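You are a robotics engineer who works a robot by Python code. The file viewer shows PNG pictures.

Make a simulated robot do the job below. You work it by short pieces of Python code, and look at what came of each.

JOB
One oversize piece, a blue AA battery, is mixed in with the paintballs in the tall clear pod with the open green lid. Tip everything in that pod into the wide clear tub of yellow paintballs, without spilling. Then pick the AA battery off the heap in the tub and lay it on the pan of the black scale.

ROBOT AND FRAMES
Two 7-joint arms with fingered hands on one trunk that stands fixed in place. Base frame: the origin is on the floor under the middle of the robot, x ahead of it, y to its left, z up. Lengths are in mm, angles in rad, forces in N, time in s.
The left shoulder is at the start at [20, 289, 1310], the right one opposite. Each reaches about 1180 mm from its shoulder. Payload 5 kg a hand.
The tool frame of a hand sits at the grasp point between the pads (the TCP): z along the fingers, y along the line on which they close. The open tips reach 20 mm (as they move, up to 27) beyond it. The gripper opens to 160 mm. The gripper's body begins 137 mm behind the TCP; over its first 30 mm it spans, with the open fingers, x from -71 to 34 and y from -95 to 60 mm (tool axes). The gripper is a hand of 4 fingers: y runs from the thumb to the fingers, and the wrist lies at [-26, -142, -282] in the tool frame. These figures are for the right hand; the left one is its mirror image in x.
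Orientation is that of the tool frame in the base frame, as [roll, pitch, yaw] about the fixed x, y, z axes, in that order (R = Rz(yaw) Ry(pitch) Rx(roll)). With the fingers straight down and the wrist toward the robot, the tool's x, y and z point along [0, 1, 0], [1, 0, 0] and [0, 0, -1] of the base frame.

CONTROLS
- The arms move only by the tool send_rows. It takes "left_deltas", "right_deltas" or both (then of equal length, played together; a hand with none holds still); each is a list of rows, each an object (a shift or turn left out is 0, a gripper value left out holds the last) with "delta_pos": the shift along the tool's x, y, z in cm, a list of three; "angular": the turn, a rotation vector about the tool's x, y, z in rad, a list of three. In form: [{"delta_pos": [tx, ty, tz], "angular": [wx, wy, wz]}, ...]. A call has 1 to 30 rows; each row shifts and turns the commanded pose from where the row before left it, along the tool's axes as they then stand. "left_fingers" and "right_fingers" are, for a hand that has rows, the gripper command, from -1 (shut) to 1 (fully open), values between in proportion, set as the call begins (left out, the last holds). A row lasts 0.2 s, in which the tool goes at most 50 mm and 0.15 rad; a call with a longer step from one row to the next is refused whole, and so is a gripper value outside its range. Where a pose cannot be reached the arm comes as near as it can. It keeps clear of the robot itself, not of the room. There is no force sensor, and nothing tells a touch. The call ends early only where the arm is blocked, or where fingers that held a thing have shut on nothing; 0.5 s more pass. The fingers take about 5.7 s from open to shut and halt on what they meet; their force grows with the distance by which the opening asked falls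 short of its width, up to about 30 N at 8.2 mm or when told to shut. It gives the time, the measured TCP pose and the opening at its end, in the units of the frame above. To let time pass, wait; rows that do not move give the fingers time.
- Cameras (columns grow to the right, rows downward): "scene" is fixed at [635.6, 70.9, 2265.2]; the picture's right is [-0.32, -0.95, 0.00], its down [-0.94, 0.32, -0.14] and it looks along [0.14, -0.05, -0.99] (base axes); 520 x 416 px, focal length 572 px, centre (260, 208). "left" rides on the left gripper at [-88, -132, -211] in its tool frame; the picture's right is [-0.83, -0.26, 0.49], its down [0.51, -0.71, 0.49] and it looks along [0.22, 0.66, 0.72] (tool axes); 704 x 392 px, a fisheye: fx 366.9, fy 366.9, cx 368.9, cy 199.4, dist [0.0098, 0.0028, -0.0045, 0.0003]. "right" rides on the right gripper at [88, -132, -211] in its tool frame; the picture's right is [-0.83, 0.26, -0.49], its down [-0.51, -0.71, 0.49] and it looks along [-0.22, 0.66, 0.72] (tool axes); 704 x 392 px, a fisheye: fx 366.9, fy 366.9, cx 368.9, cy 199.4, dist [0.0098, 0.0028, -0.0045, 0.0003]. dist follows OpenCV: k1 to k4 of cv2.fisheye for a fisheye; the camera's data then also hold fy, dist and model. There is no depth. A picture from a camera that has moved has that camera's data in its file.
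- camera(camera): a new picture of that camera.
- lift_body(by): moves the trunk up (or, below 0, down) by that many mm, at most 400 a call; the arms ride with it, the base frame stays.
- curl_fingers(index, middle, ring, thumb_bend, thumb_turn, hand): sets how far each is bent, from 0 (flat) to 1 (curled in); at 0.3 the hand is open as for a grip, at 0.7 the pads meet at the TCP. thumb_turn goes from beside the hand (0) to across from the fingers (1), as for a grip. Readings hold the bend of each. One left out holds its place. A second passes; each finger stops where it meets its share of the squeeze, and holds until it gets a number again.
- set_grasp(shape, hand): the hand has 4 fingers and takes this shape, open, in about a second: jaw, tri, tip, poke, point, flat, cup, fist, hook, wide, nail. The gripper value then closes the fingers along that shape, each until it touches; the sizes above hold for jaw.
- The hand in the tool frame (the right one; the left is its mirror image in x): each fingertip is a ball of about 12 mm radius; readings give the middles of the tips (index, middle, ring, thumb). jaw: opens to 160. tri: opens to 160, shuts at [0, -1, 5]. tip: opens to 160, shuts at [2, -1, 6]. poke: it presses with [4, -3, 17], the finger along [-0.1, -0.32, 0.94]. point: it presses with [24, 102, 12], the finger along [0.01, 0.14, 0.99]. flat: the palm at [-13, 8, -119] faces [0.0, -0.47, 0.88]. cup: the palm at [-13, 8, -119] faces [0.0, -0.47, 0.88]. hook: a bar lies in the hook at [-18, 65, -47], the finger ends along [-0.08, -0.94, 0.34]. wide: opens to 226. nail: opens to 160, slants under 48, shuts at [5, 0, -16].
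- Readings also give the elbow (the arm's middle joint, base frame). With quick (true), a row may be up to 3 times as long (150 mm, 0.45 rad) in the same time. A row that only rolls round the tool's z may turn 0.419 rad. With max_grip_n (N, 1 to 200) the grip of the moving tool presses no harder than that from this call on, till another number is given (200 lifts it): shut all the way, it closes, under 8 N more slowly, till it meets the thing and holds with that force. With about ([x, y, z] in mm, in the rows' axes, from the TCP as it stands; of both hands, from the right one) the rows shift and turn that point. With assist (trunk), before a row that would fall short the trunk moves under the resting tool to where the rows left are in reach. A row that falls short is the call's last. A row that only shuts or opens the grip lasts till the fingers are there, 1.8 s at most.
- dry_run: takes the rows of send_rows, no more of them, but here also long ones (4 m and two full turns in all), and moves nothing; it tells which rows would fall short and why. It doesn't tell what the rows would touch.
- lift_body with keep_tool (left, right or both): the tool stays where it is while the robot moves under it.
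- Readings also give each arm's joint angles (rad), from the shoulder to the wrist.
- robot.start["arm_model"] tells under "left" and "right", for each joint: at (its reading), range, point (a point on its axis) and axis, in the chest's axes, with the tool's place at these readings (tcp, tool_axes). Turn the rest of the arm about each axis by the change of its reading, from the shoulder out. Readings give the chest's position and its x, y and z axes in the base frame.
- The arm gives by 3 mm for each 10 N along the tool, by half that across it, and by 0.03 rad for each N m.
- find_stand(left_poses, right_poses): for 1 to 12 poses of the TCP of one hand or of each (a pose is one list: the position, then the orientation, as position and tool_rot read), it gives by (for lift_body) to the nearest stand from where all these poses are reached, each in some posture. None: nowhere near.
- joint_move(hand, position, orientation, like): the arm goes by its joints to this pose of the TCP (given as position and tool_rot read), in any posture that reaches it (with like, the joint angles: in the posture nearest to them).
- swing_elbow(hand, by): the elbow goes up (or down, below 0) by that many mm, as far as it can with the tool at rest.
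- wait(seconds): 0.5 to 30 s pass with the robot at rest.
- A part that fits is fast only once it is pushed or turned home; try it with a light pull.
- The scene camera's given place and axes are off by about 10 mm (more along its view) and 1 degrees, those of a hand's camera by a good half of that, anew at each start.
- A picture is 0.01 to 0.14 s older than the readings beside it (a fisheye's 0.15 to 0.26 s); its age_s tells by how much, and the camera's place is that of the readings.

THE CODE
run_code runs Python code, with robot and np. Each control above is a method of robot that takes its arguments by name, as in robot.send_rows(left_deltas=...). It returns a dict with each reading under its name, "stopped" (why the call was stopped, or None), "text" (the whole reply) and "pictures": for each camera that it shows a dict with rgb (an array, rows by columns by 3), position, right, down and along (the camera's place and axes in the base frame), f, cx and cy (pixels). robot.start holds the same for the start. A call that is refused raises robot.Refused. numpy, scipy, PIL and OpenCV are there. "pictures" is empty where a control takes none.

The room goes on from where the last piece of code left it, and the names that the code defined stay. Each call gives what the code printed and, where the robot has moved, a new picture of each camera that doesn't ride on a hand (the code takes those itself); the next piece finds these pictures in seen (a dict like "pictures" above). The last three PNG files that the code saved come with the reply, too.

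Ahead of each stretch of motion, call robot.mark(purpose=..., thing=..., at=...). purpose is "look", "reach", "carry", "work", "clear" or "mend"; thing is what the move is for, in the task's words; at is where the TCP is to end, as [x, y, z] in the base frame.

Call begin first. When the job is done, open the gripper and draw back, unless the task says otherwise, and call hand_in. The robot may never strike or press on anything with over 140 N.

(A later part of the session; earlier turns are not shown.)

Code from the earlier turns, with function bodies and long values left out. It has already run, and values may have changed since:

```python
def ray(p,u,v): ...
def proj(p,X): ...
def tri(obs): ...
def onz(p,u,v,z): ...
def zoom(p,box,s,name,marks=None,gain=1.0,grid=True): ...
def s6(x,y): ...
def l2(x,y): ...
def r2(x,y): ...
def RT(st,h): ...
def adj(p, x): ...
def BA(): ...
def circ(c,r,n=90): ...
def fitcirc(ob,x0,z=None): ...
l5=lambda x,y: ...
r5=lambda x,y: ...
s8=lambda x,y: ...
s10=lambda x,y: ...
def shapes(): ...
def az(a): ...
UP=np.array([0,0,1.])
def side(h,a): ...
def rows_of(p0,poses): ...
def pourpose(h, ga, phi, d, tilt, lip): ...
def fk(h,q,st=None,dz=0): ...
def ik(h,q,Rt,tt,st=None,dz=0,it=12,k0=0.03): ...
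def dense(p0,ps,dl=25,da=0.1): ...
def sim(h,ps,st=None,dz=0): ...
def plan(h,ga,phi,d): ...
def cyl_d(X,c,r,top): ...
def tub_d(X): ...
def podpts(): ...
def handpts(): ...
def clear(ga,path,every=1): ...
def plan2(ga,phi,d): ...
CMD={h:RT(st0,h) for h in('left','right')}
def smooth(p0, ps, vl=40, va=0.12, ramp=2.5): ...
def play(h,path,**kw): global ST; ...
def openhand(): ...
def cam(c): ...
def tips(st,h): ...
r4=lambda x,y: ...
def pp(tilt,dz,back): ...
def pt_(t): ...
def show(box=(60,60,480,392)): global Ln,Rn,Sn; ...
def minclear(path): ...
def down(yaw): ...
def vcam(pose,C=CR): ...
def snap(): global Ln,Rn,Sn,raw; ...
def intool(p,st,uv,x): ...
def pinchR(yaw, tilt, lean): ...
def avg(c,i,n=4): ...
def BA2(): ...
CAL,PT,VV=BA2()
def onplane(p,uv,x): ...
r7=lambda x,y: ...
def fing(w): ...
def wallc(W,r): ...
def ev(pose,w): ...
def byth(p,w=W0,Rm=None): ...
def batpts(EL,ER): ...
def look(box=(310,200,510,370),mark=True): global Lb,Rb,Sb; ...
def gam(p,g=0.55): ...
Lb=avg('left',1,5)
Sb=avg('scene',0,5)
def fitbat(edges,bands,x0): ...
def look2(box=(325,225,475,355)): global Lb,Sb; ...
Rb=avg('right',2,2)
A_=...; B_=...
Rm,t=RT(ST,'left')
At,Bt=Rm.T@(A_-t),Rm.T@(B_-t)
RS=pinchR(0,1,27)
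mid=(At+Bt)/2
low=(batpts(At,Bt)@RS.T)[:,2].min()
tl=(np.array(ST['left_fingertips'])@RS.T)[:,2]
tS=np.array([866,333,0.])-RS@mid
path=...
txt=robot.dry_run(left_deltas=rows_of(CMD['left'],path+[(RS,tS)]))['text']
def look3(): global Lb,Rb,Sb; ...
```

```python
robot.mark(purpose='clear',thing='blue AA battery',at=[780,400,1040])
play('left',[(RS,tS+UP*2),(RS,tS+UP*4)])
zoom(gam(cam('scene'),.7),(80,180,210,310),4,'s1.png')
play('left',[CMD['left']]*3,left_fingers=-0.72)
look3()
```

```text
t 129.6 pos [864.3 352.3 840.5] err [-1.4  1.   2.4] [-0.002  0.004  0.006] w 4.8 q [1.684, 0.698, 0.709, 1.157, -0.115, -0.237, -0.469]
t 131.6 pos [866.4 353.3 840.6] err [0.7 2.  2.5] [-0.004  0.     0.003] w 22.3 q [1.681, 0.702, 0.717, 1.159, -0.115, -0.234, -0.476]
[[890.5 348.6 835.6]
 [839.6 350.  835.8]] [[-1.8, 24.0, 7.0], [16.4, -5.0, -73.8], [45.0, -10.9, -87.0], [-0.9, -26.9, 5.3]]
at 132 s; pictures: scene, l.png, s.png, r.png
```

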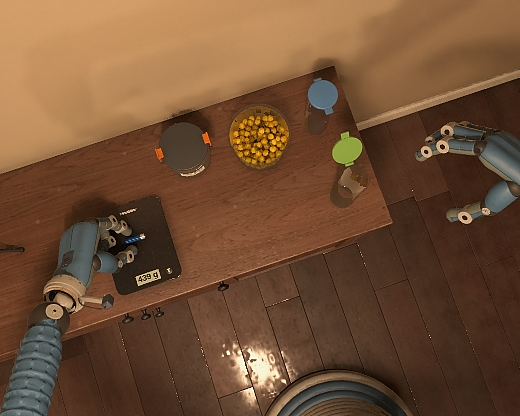

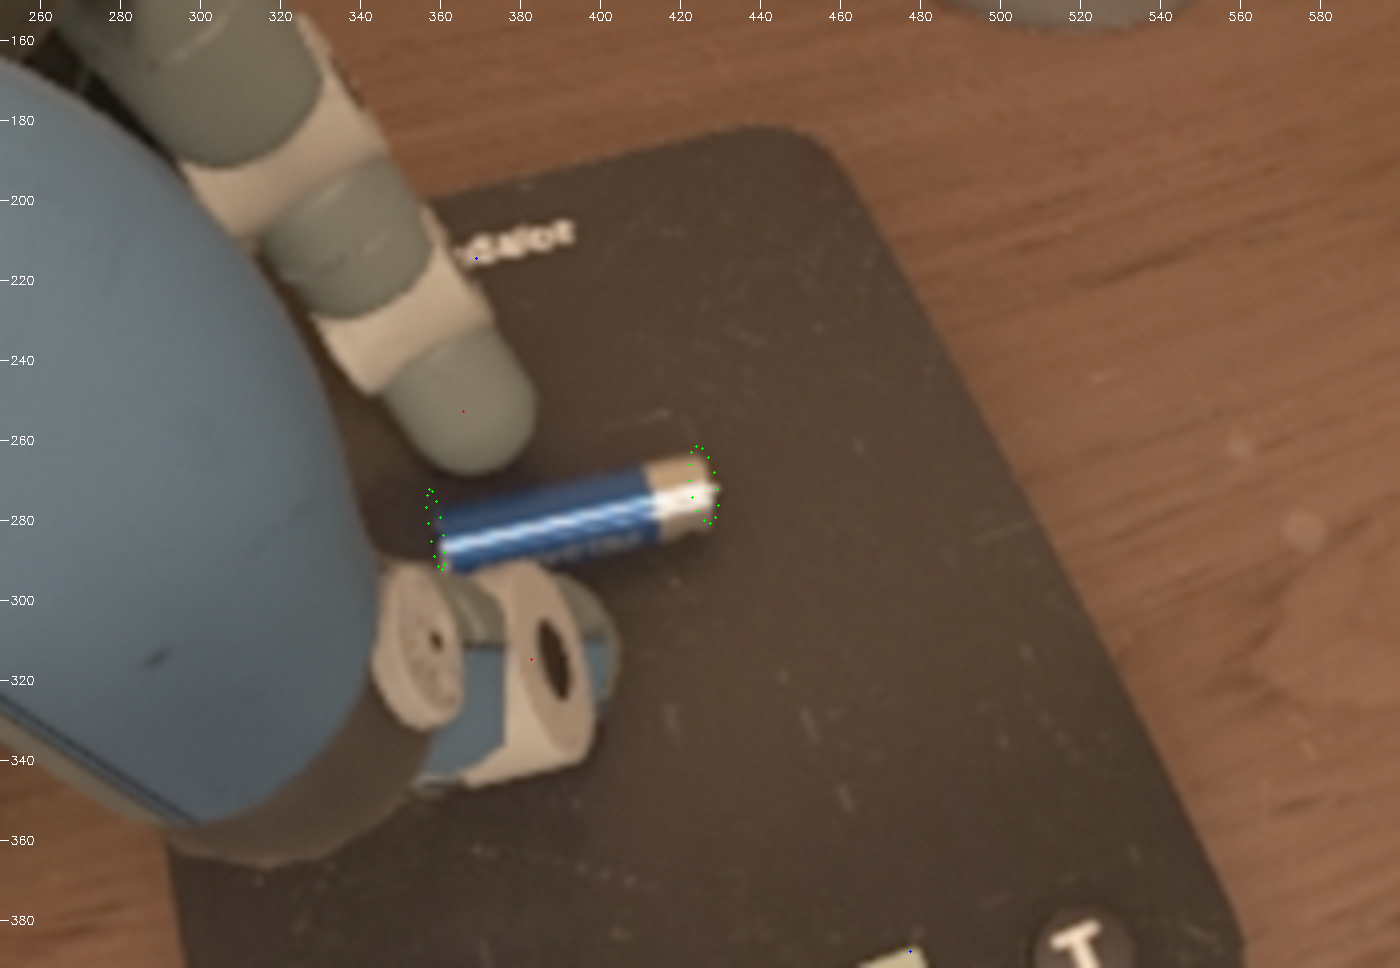

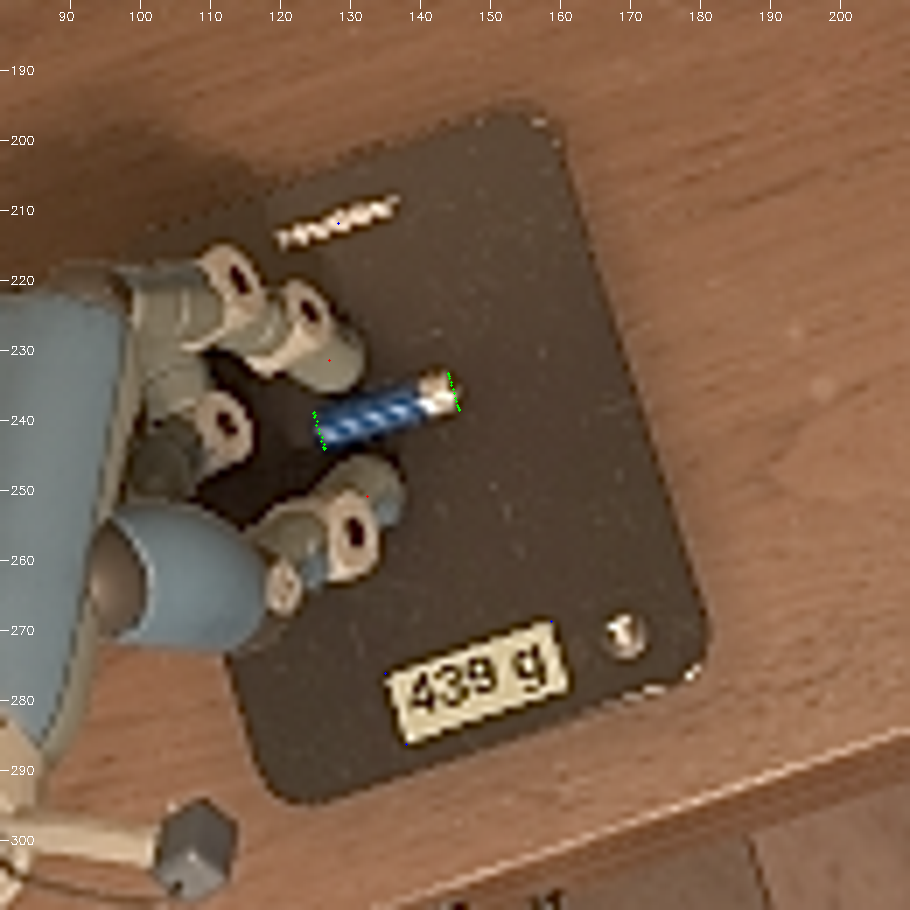

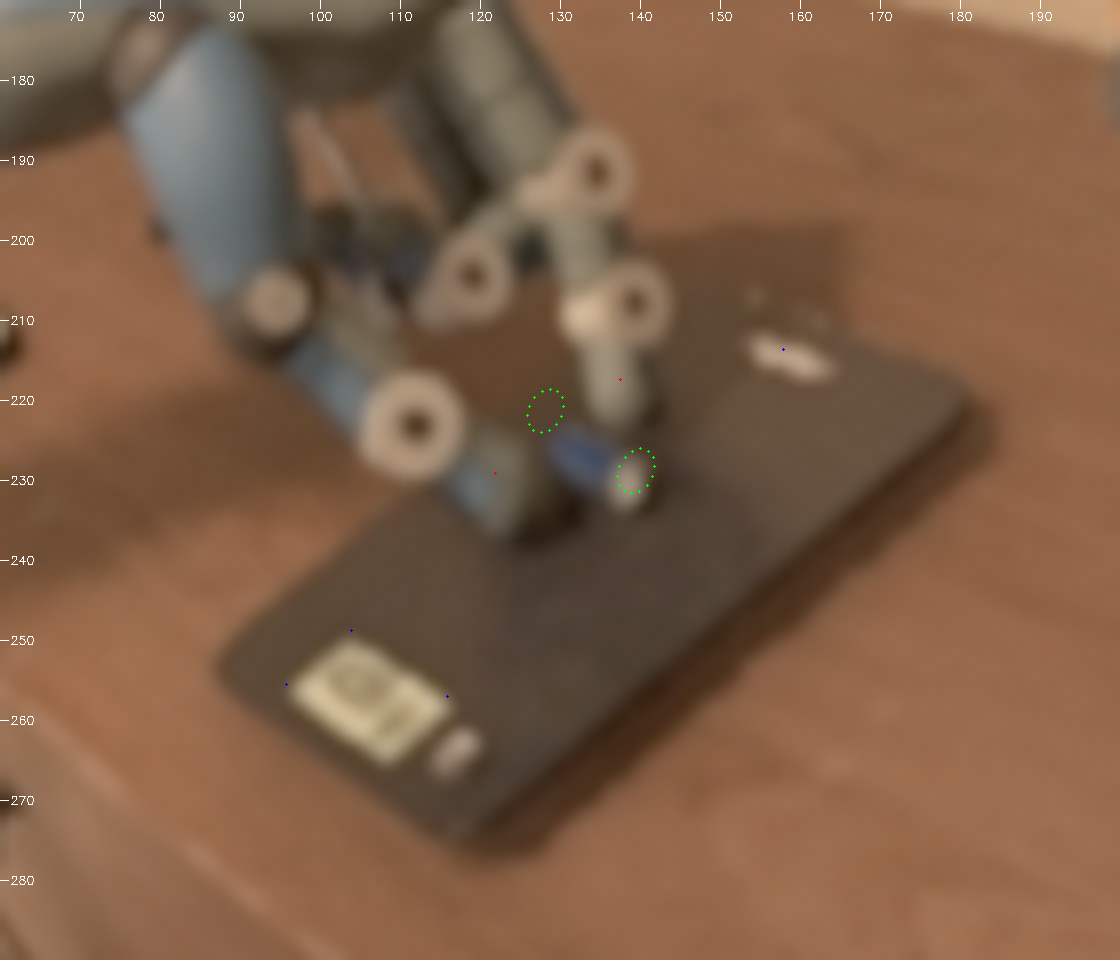

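```python
play('left',smooth(CMD['left'],[(RS,tS+UP*55),(pinchR(0,5,15),np.array([780,400,1040.]))],vl=20,va=0.08,ramp=3),left_fingers=1)
S_a=cam('scene')
robot.wait(seconds=2)
snap()
print(np.abs(S_a['rgb'][225:255,115:155].astype(float)-Sn['rgb'][225:255,115:155]).max())
zoom(gam(Sn,.8),(0,0,520,416),3,'s.png',grid=False)
zoom(gam(Rn,.8),(0,100,460,392),3,'r.png',grid=False)
zoom(gam(Ln,.8),(250,0,704,392),3,'l.png',grid=False)
```

```text
t 135.1 pos [ 778.8  402.3 1041.3] err [-1.2  2.3  1.3] [-0.005 -0.003  0.001] w 150.4 q [2.414, 0.649, 0.134, 1.695, -0.173, -0.07, -0.291]
4.0
at 139 s; pictures: scene, s.png, r.png, l.png
```

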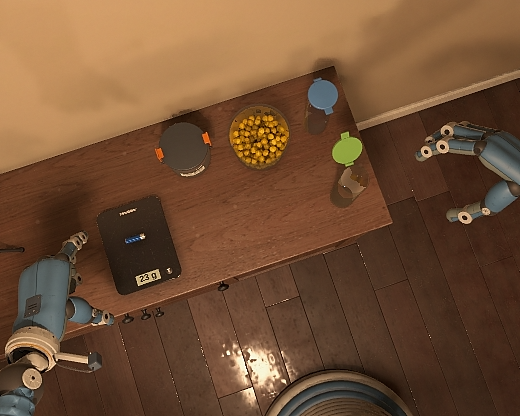

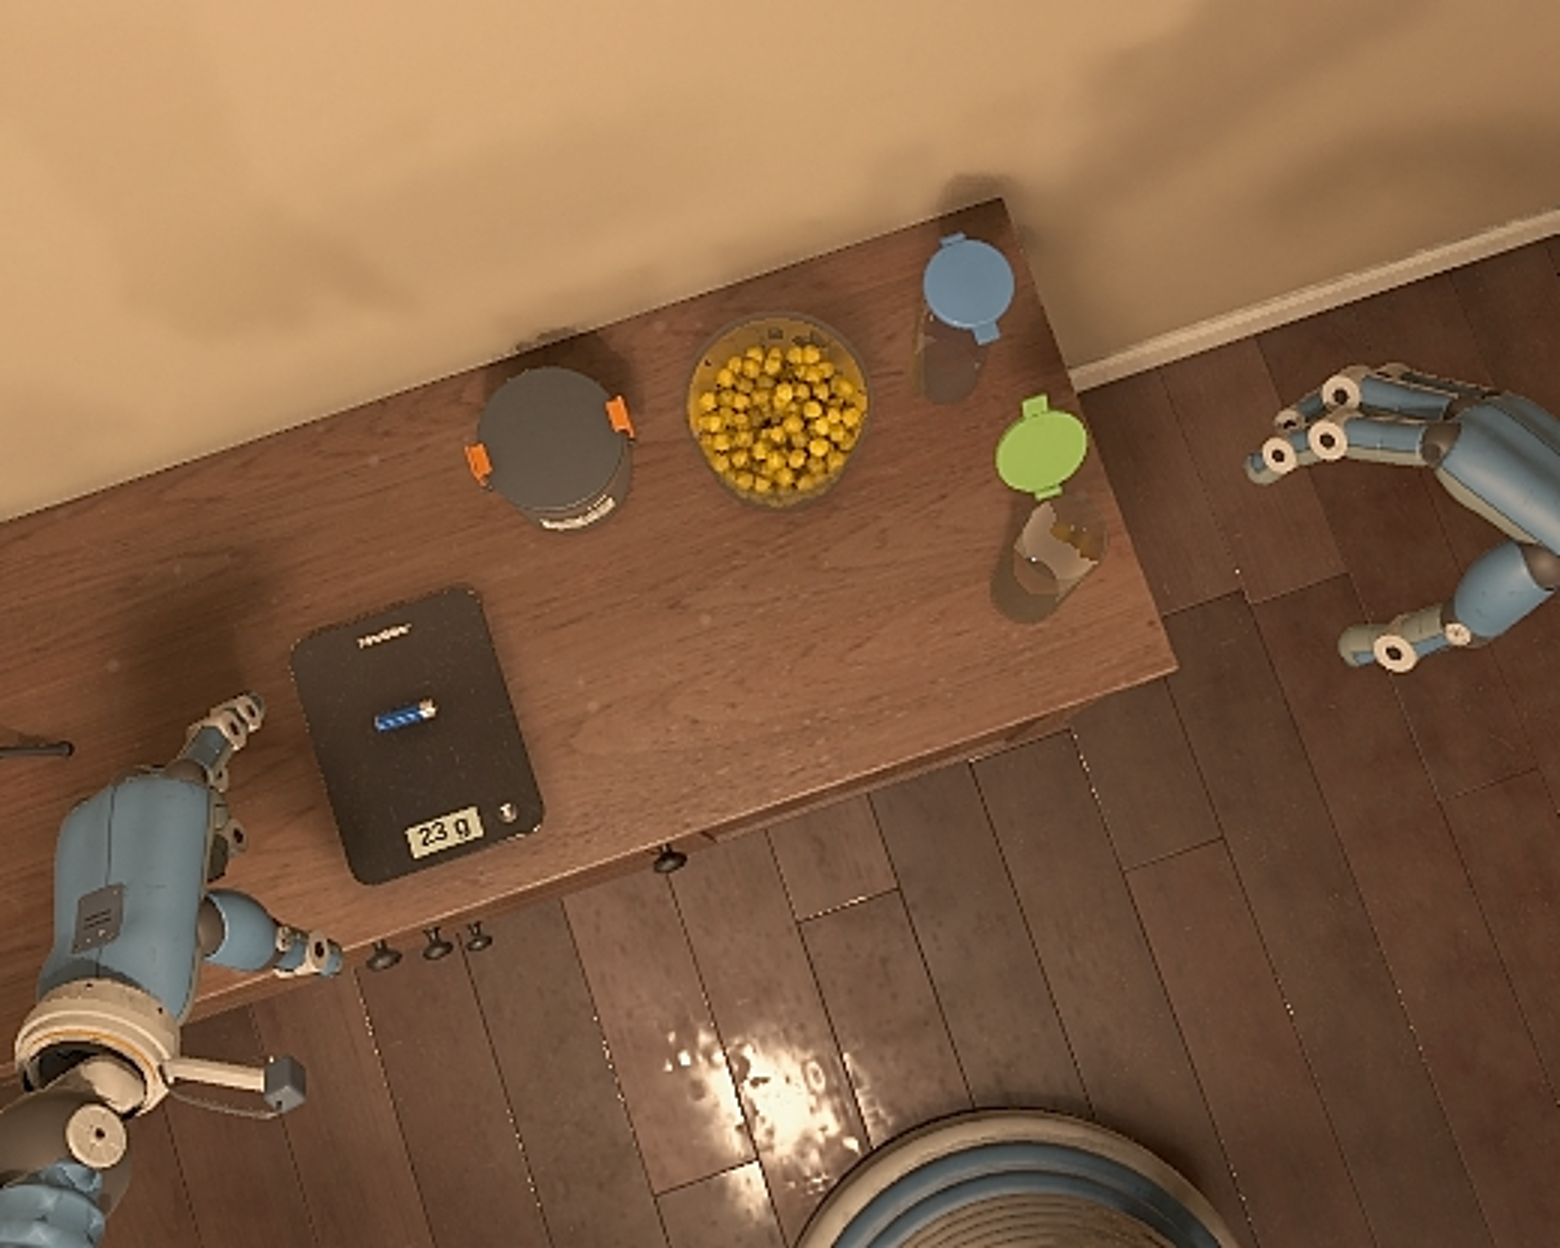

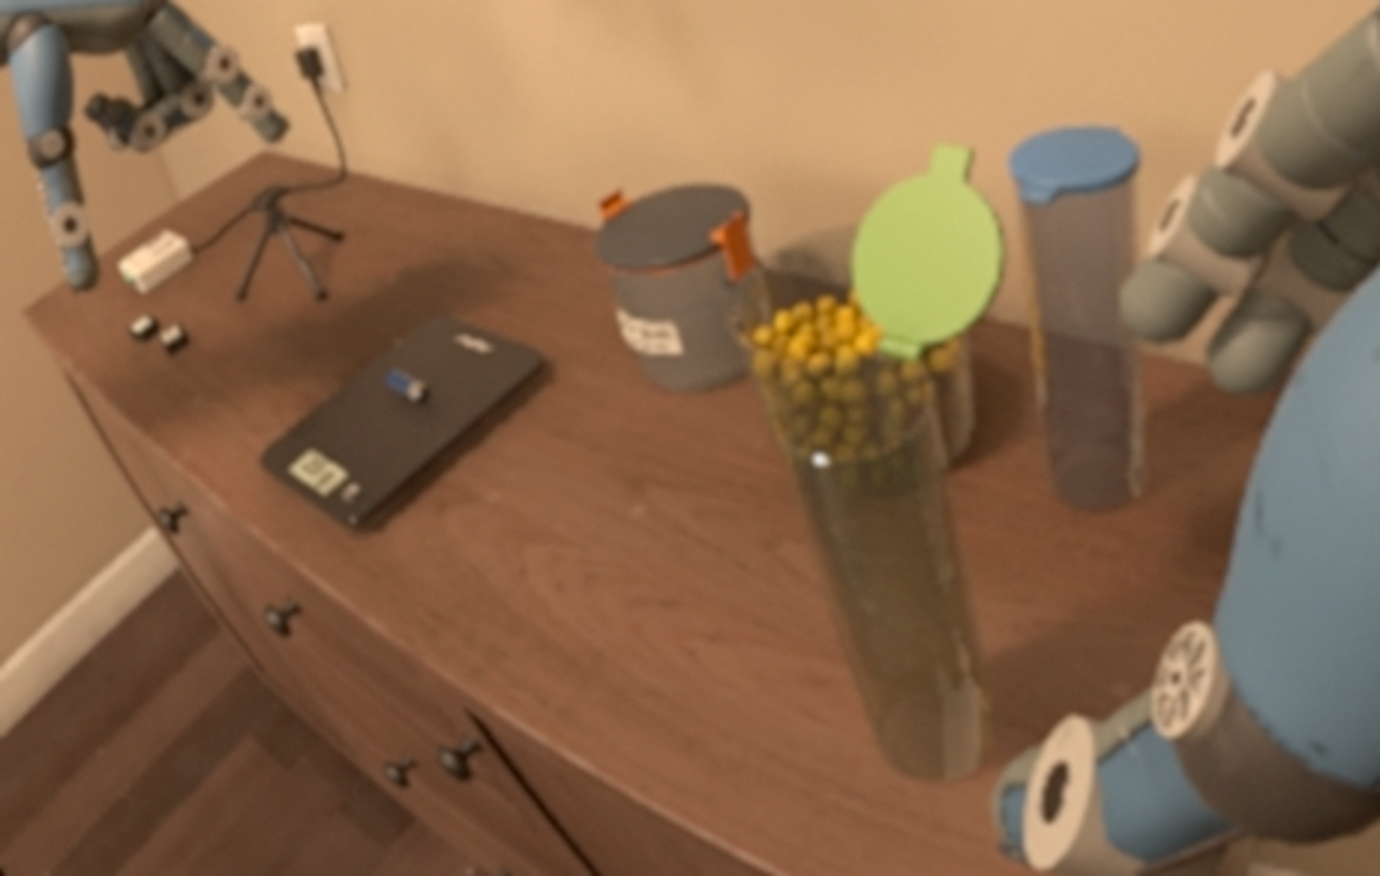

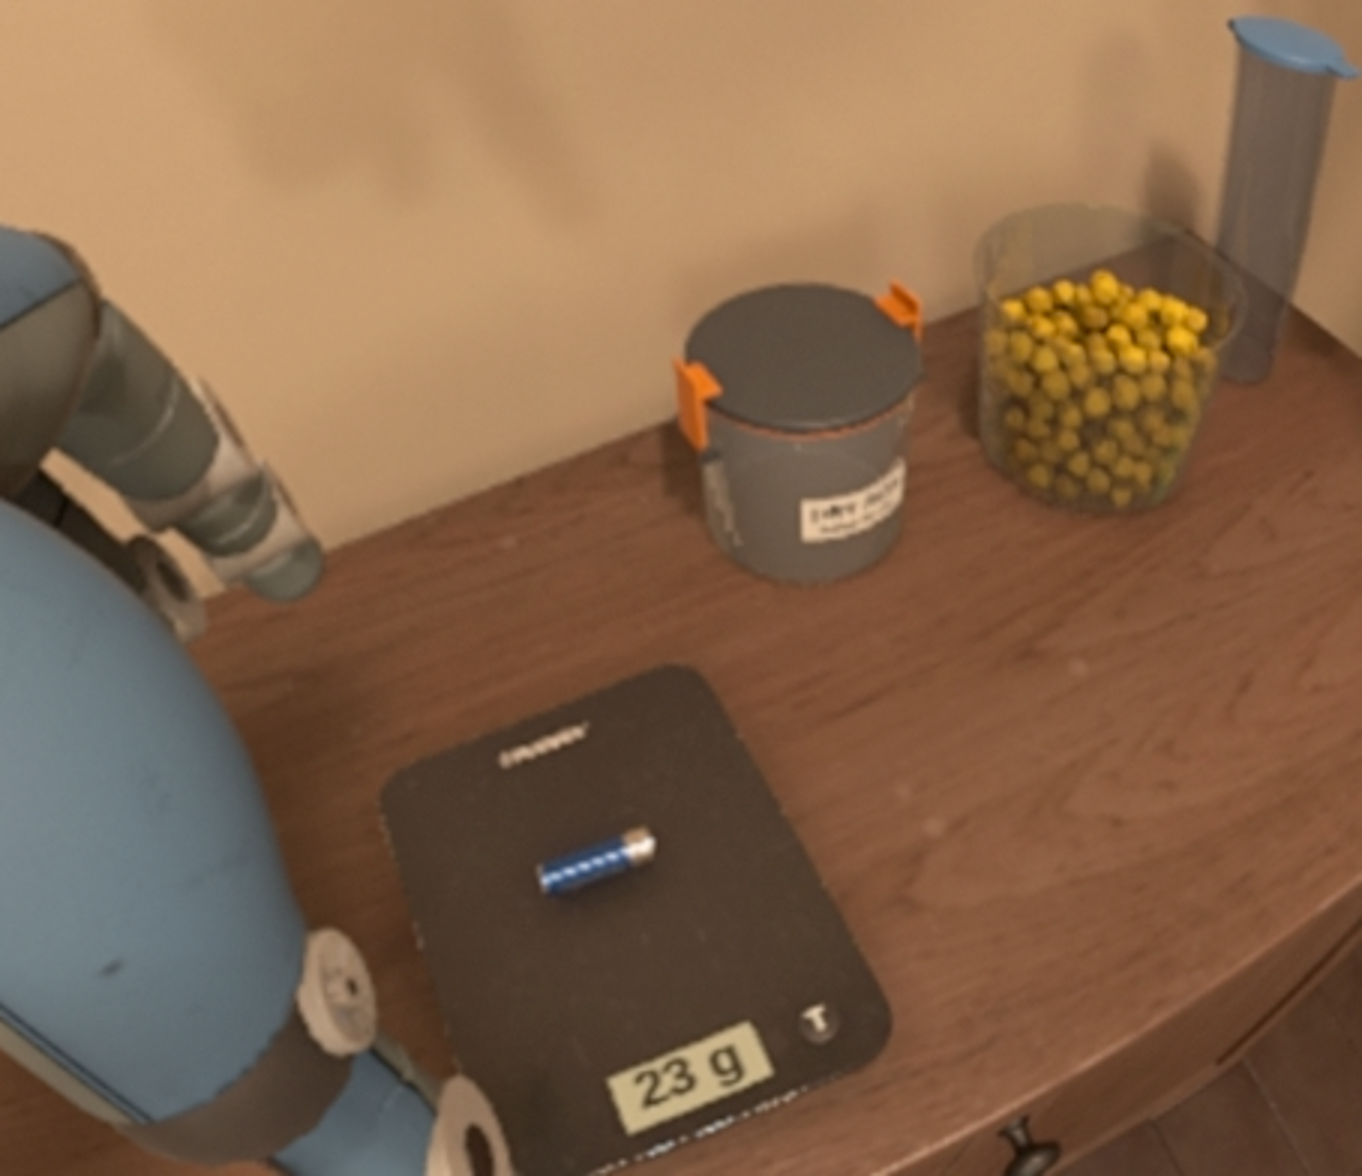

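Request:
hand_in()

```text
Handed in.
```

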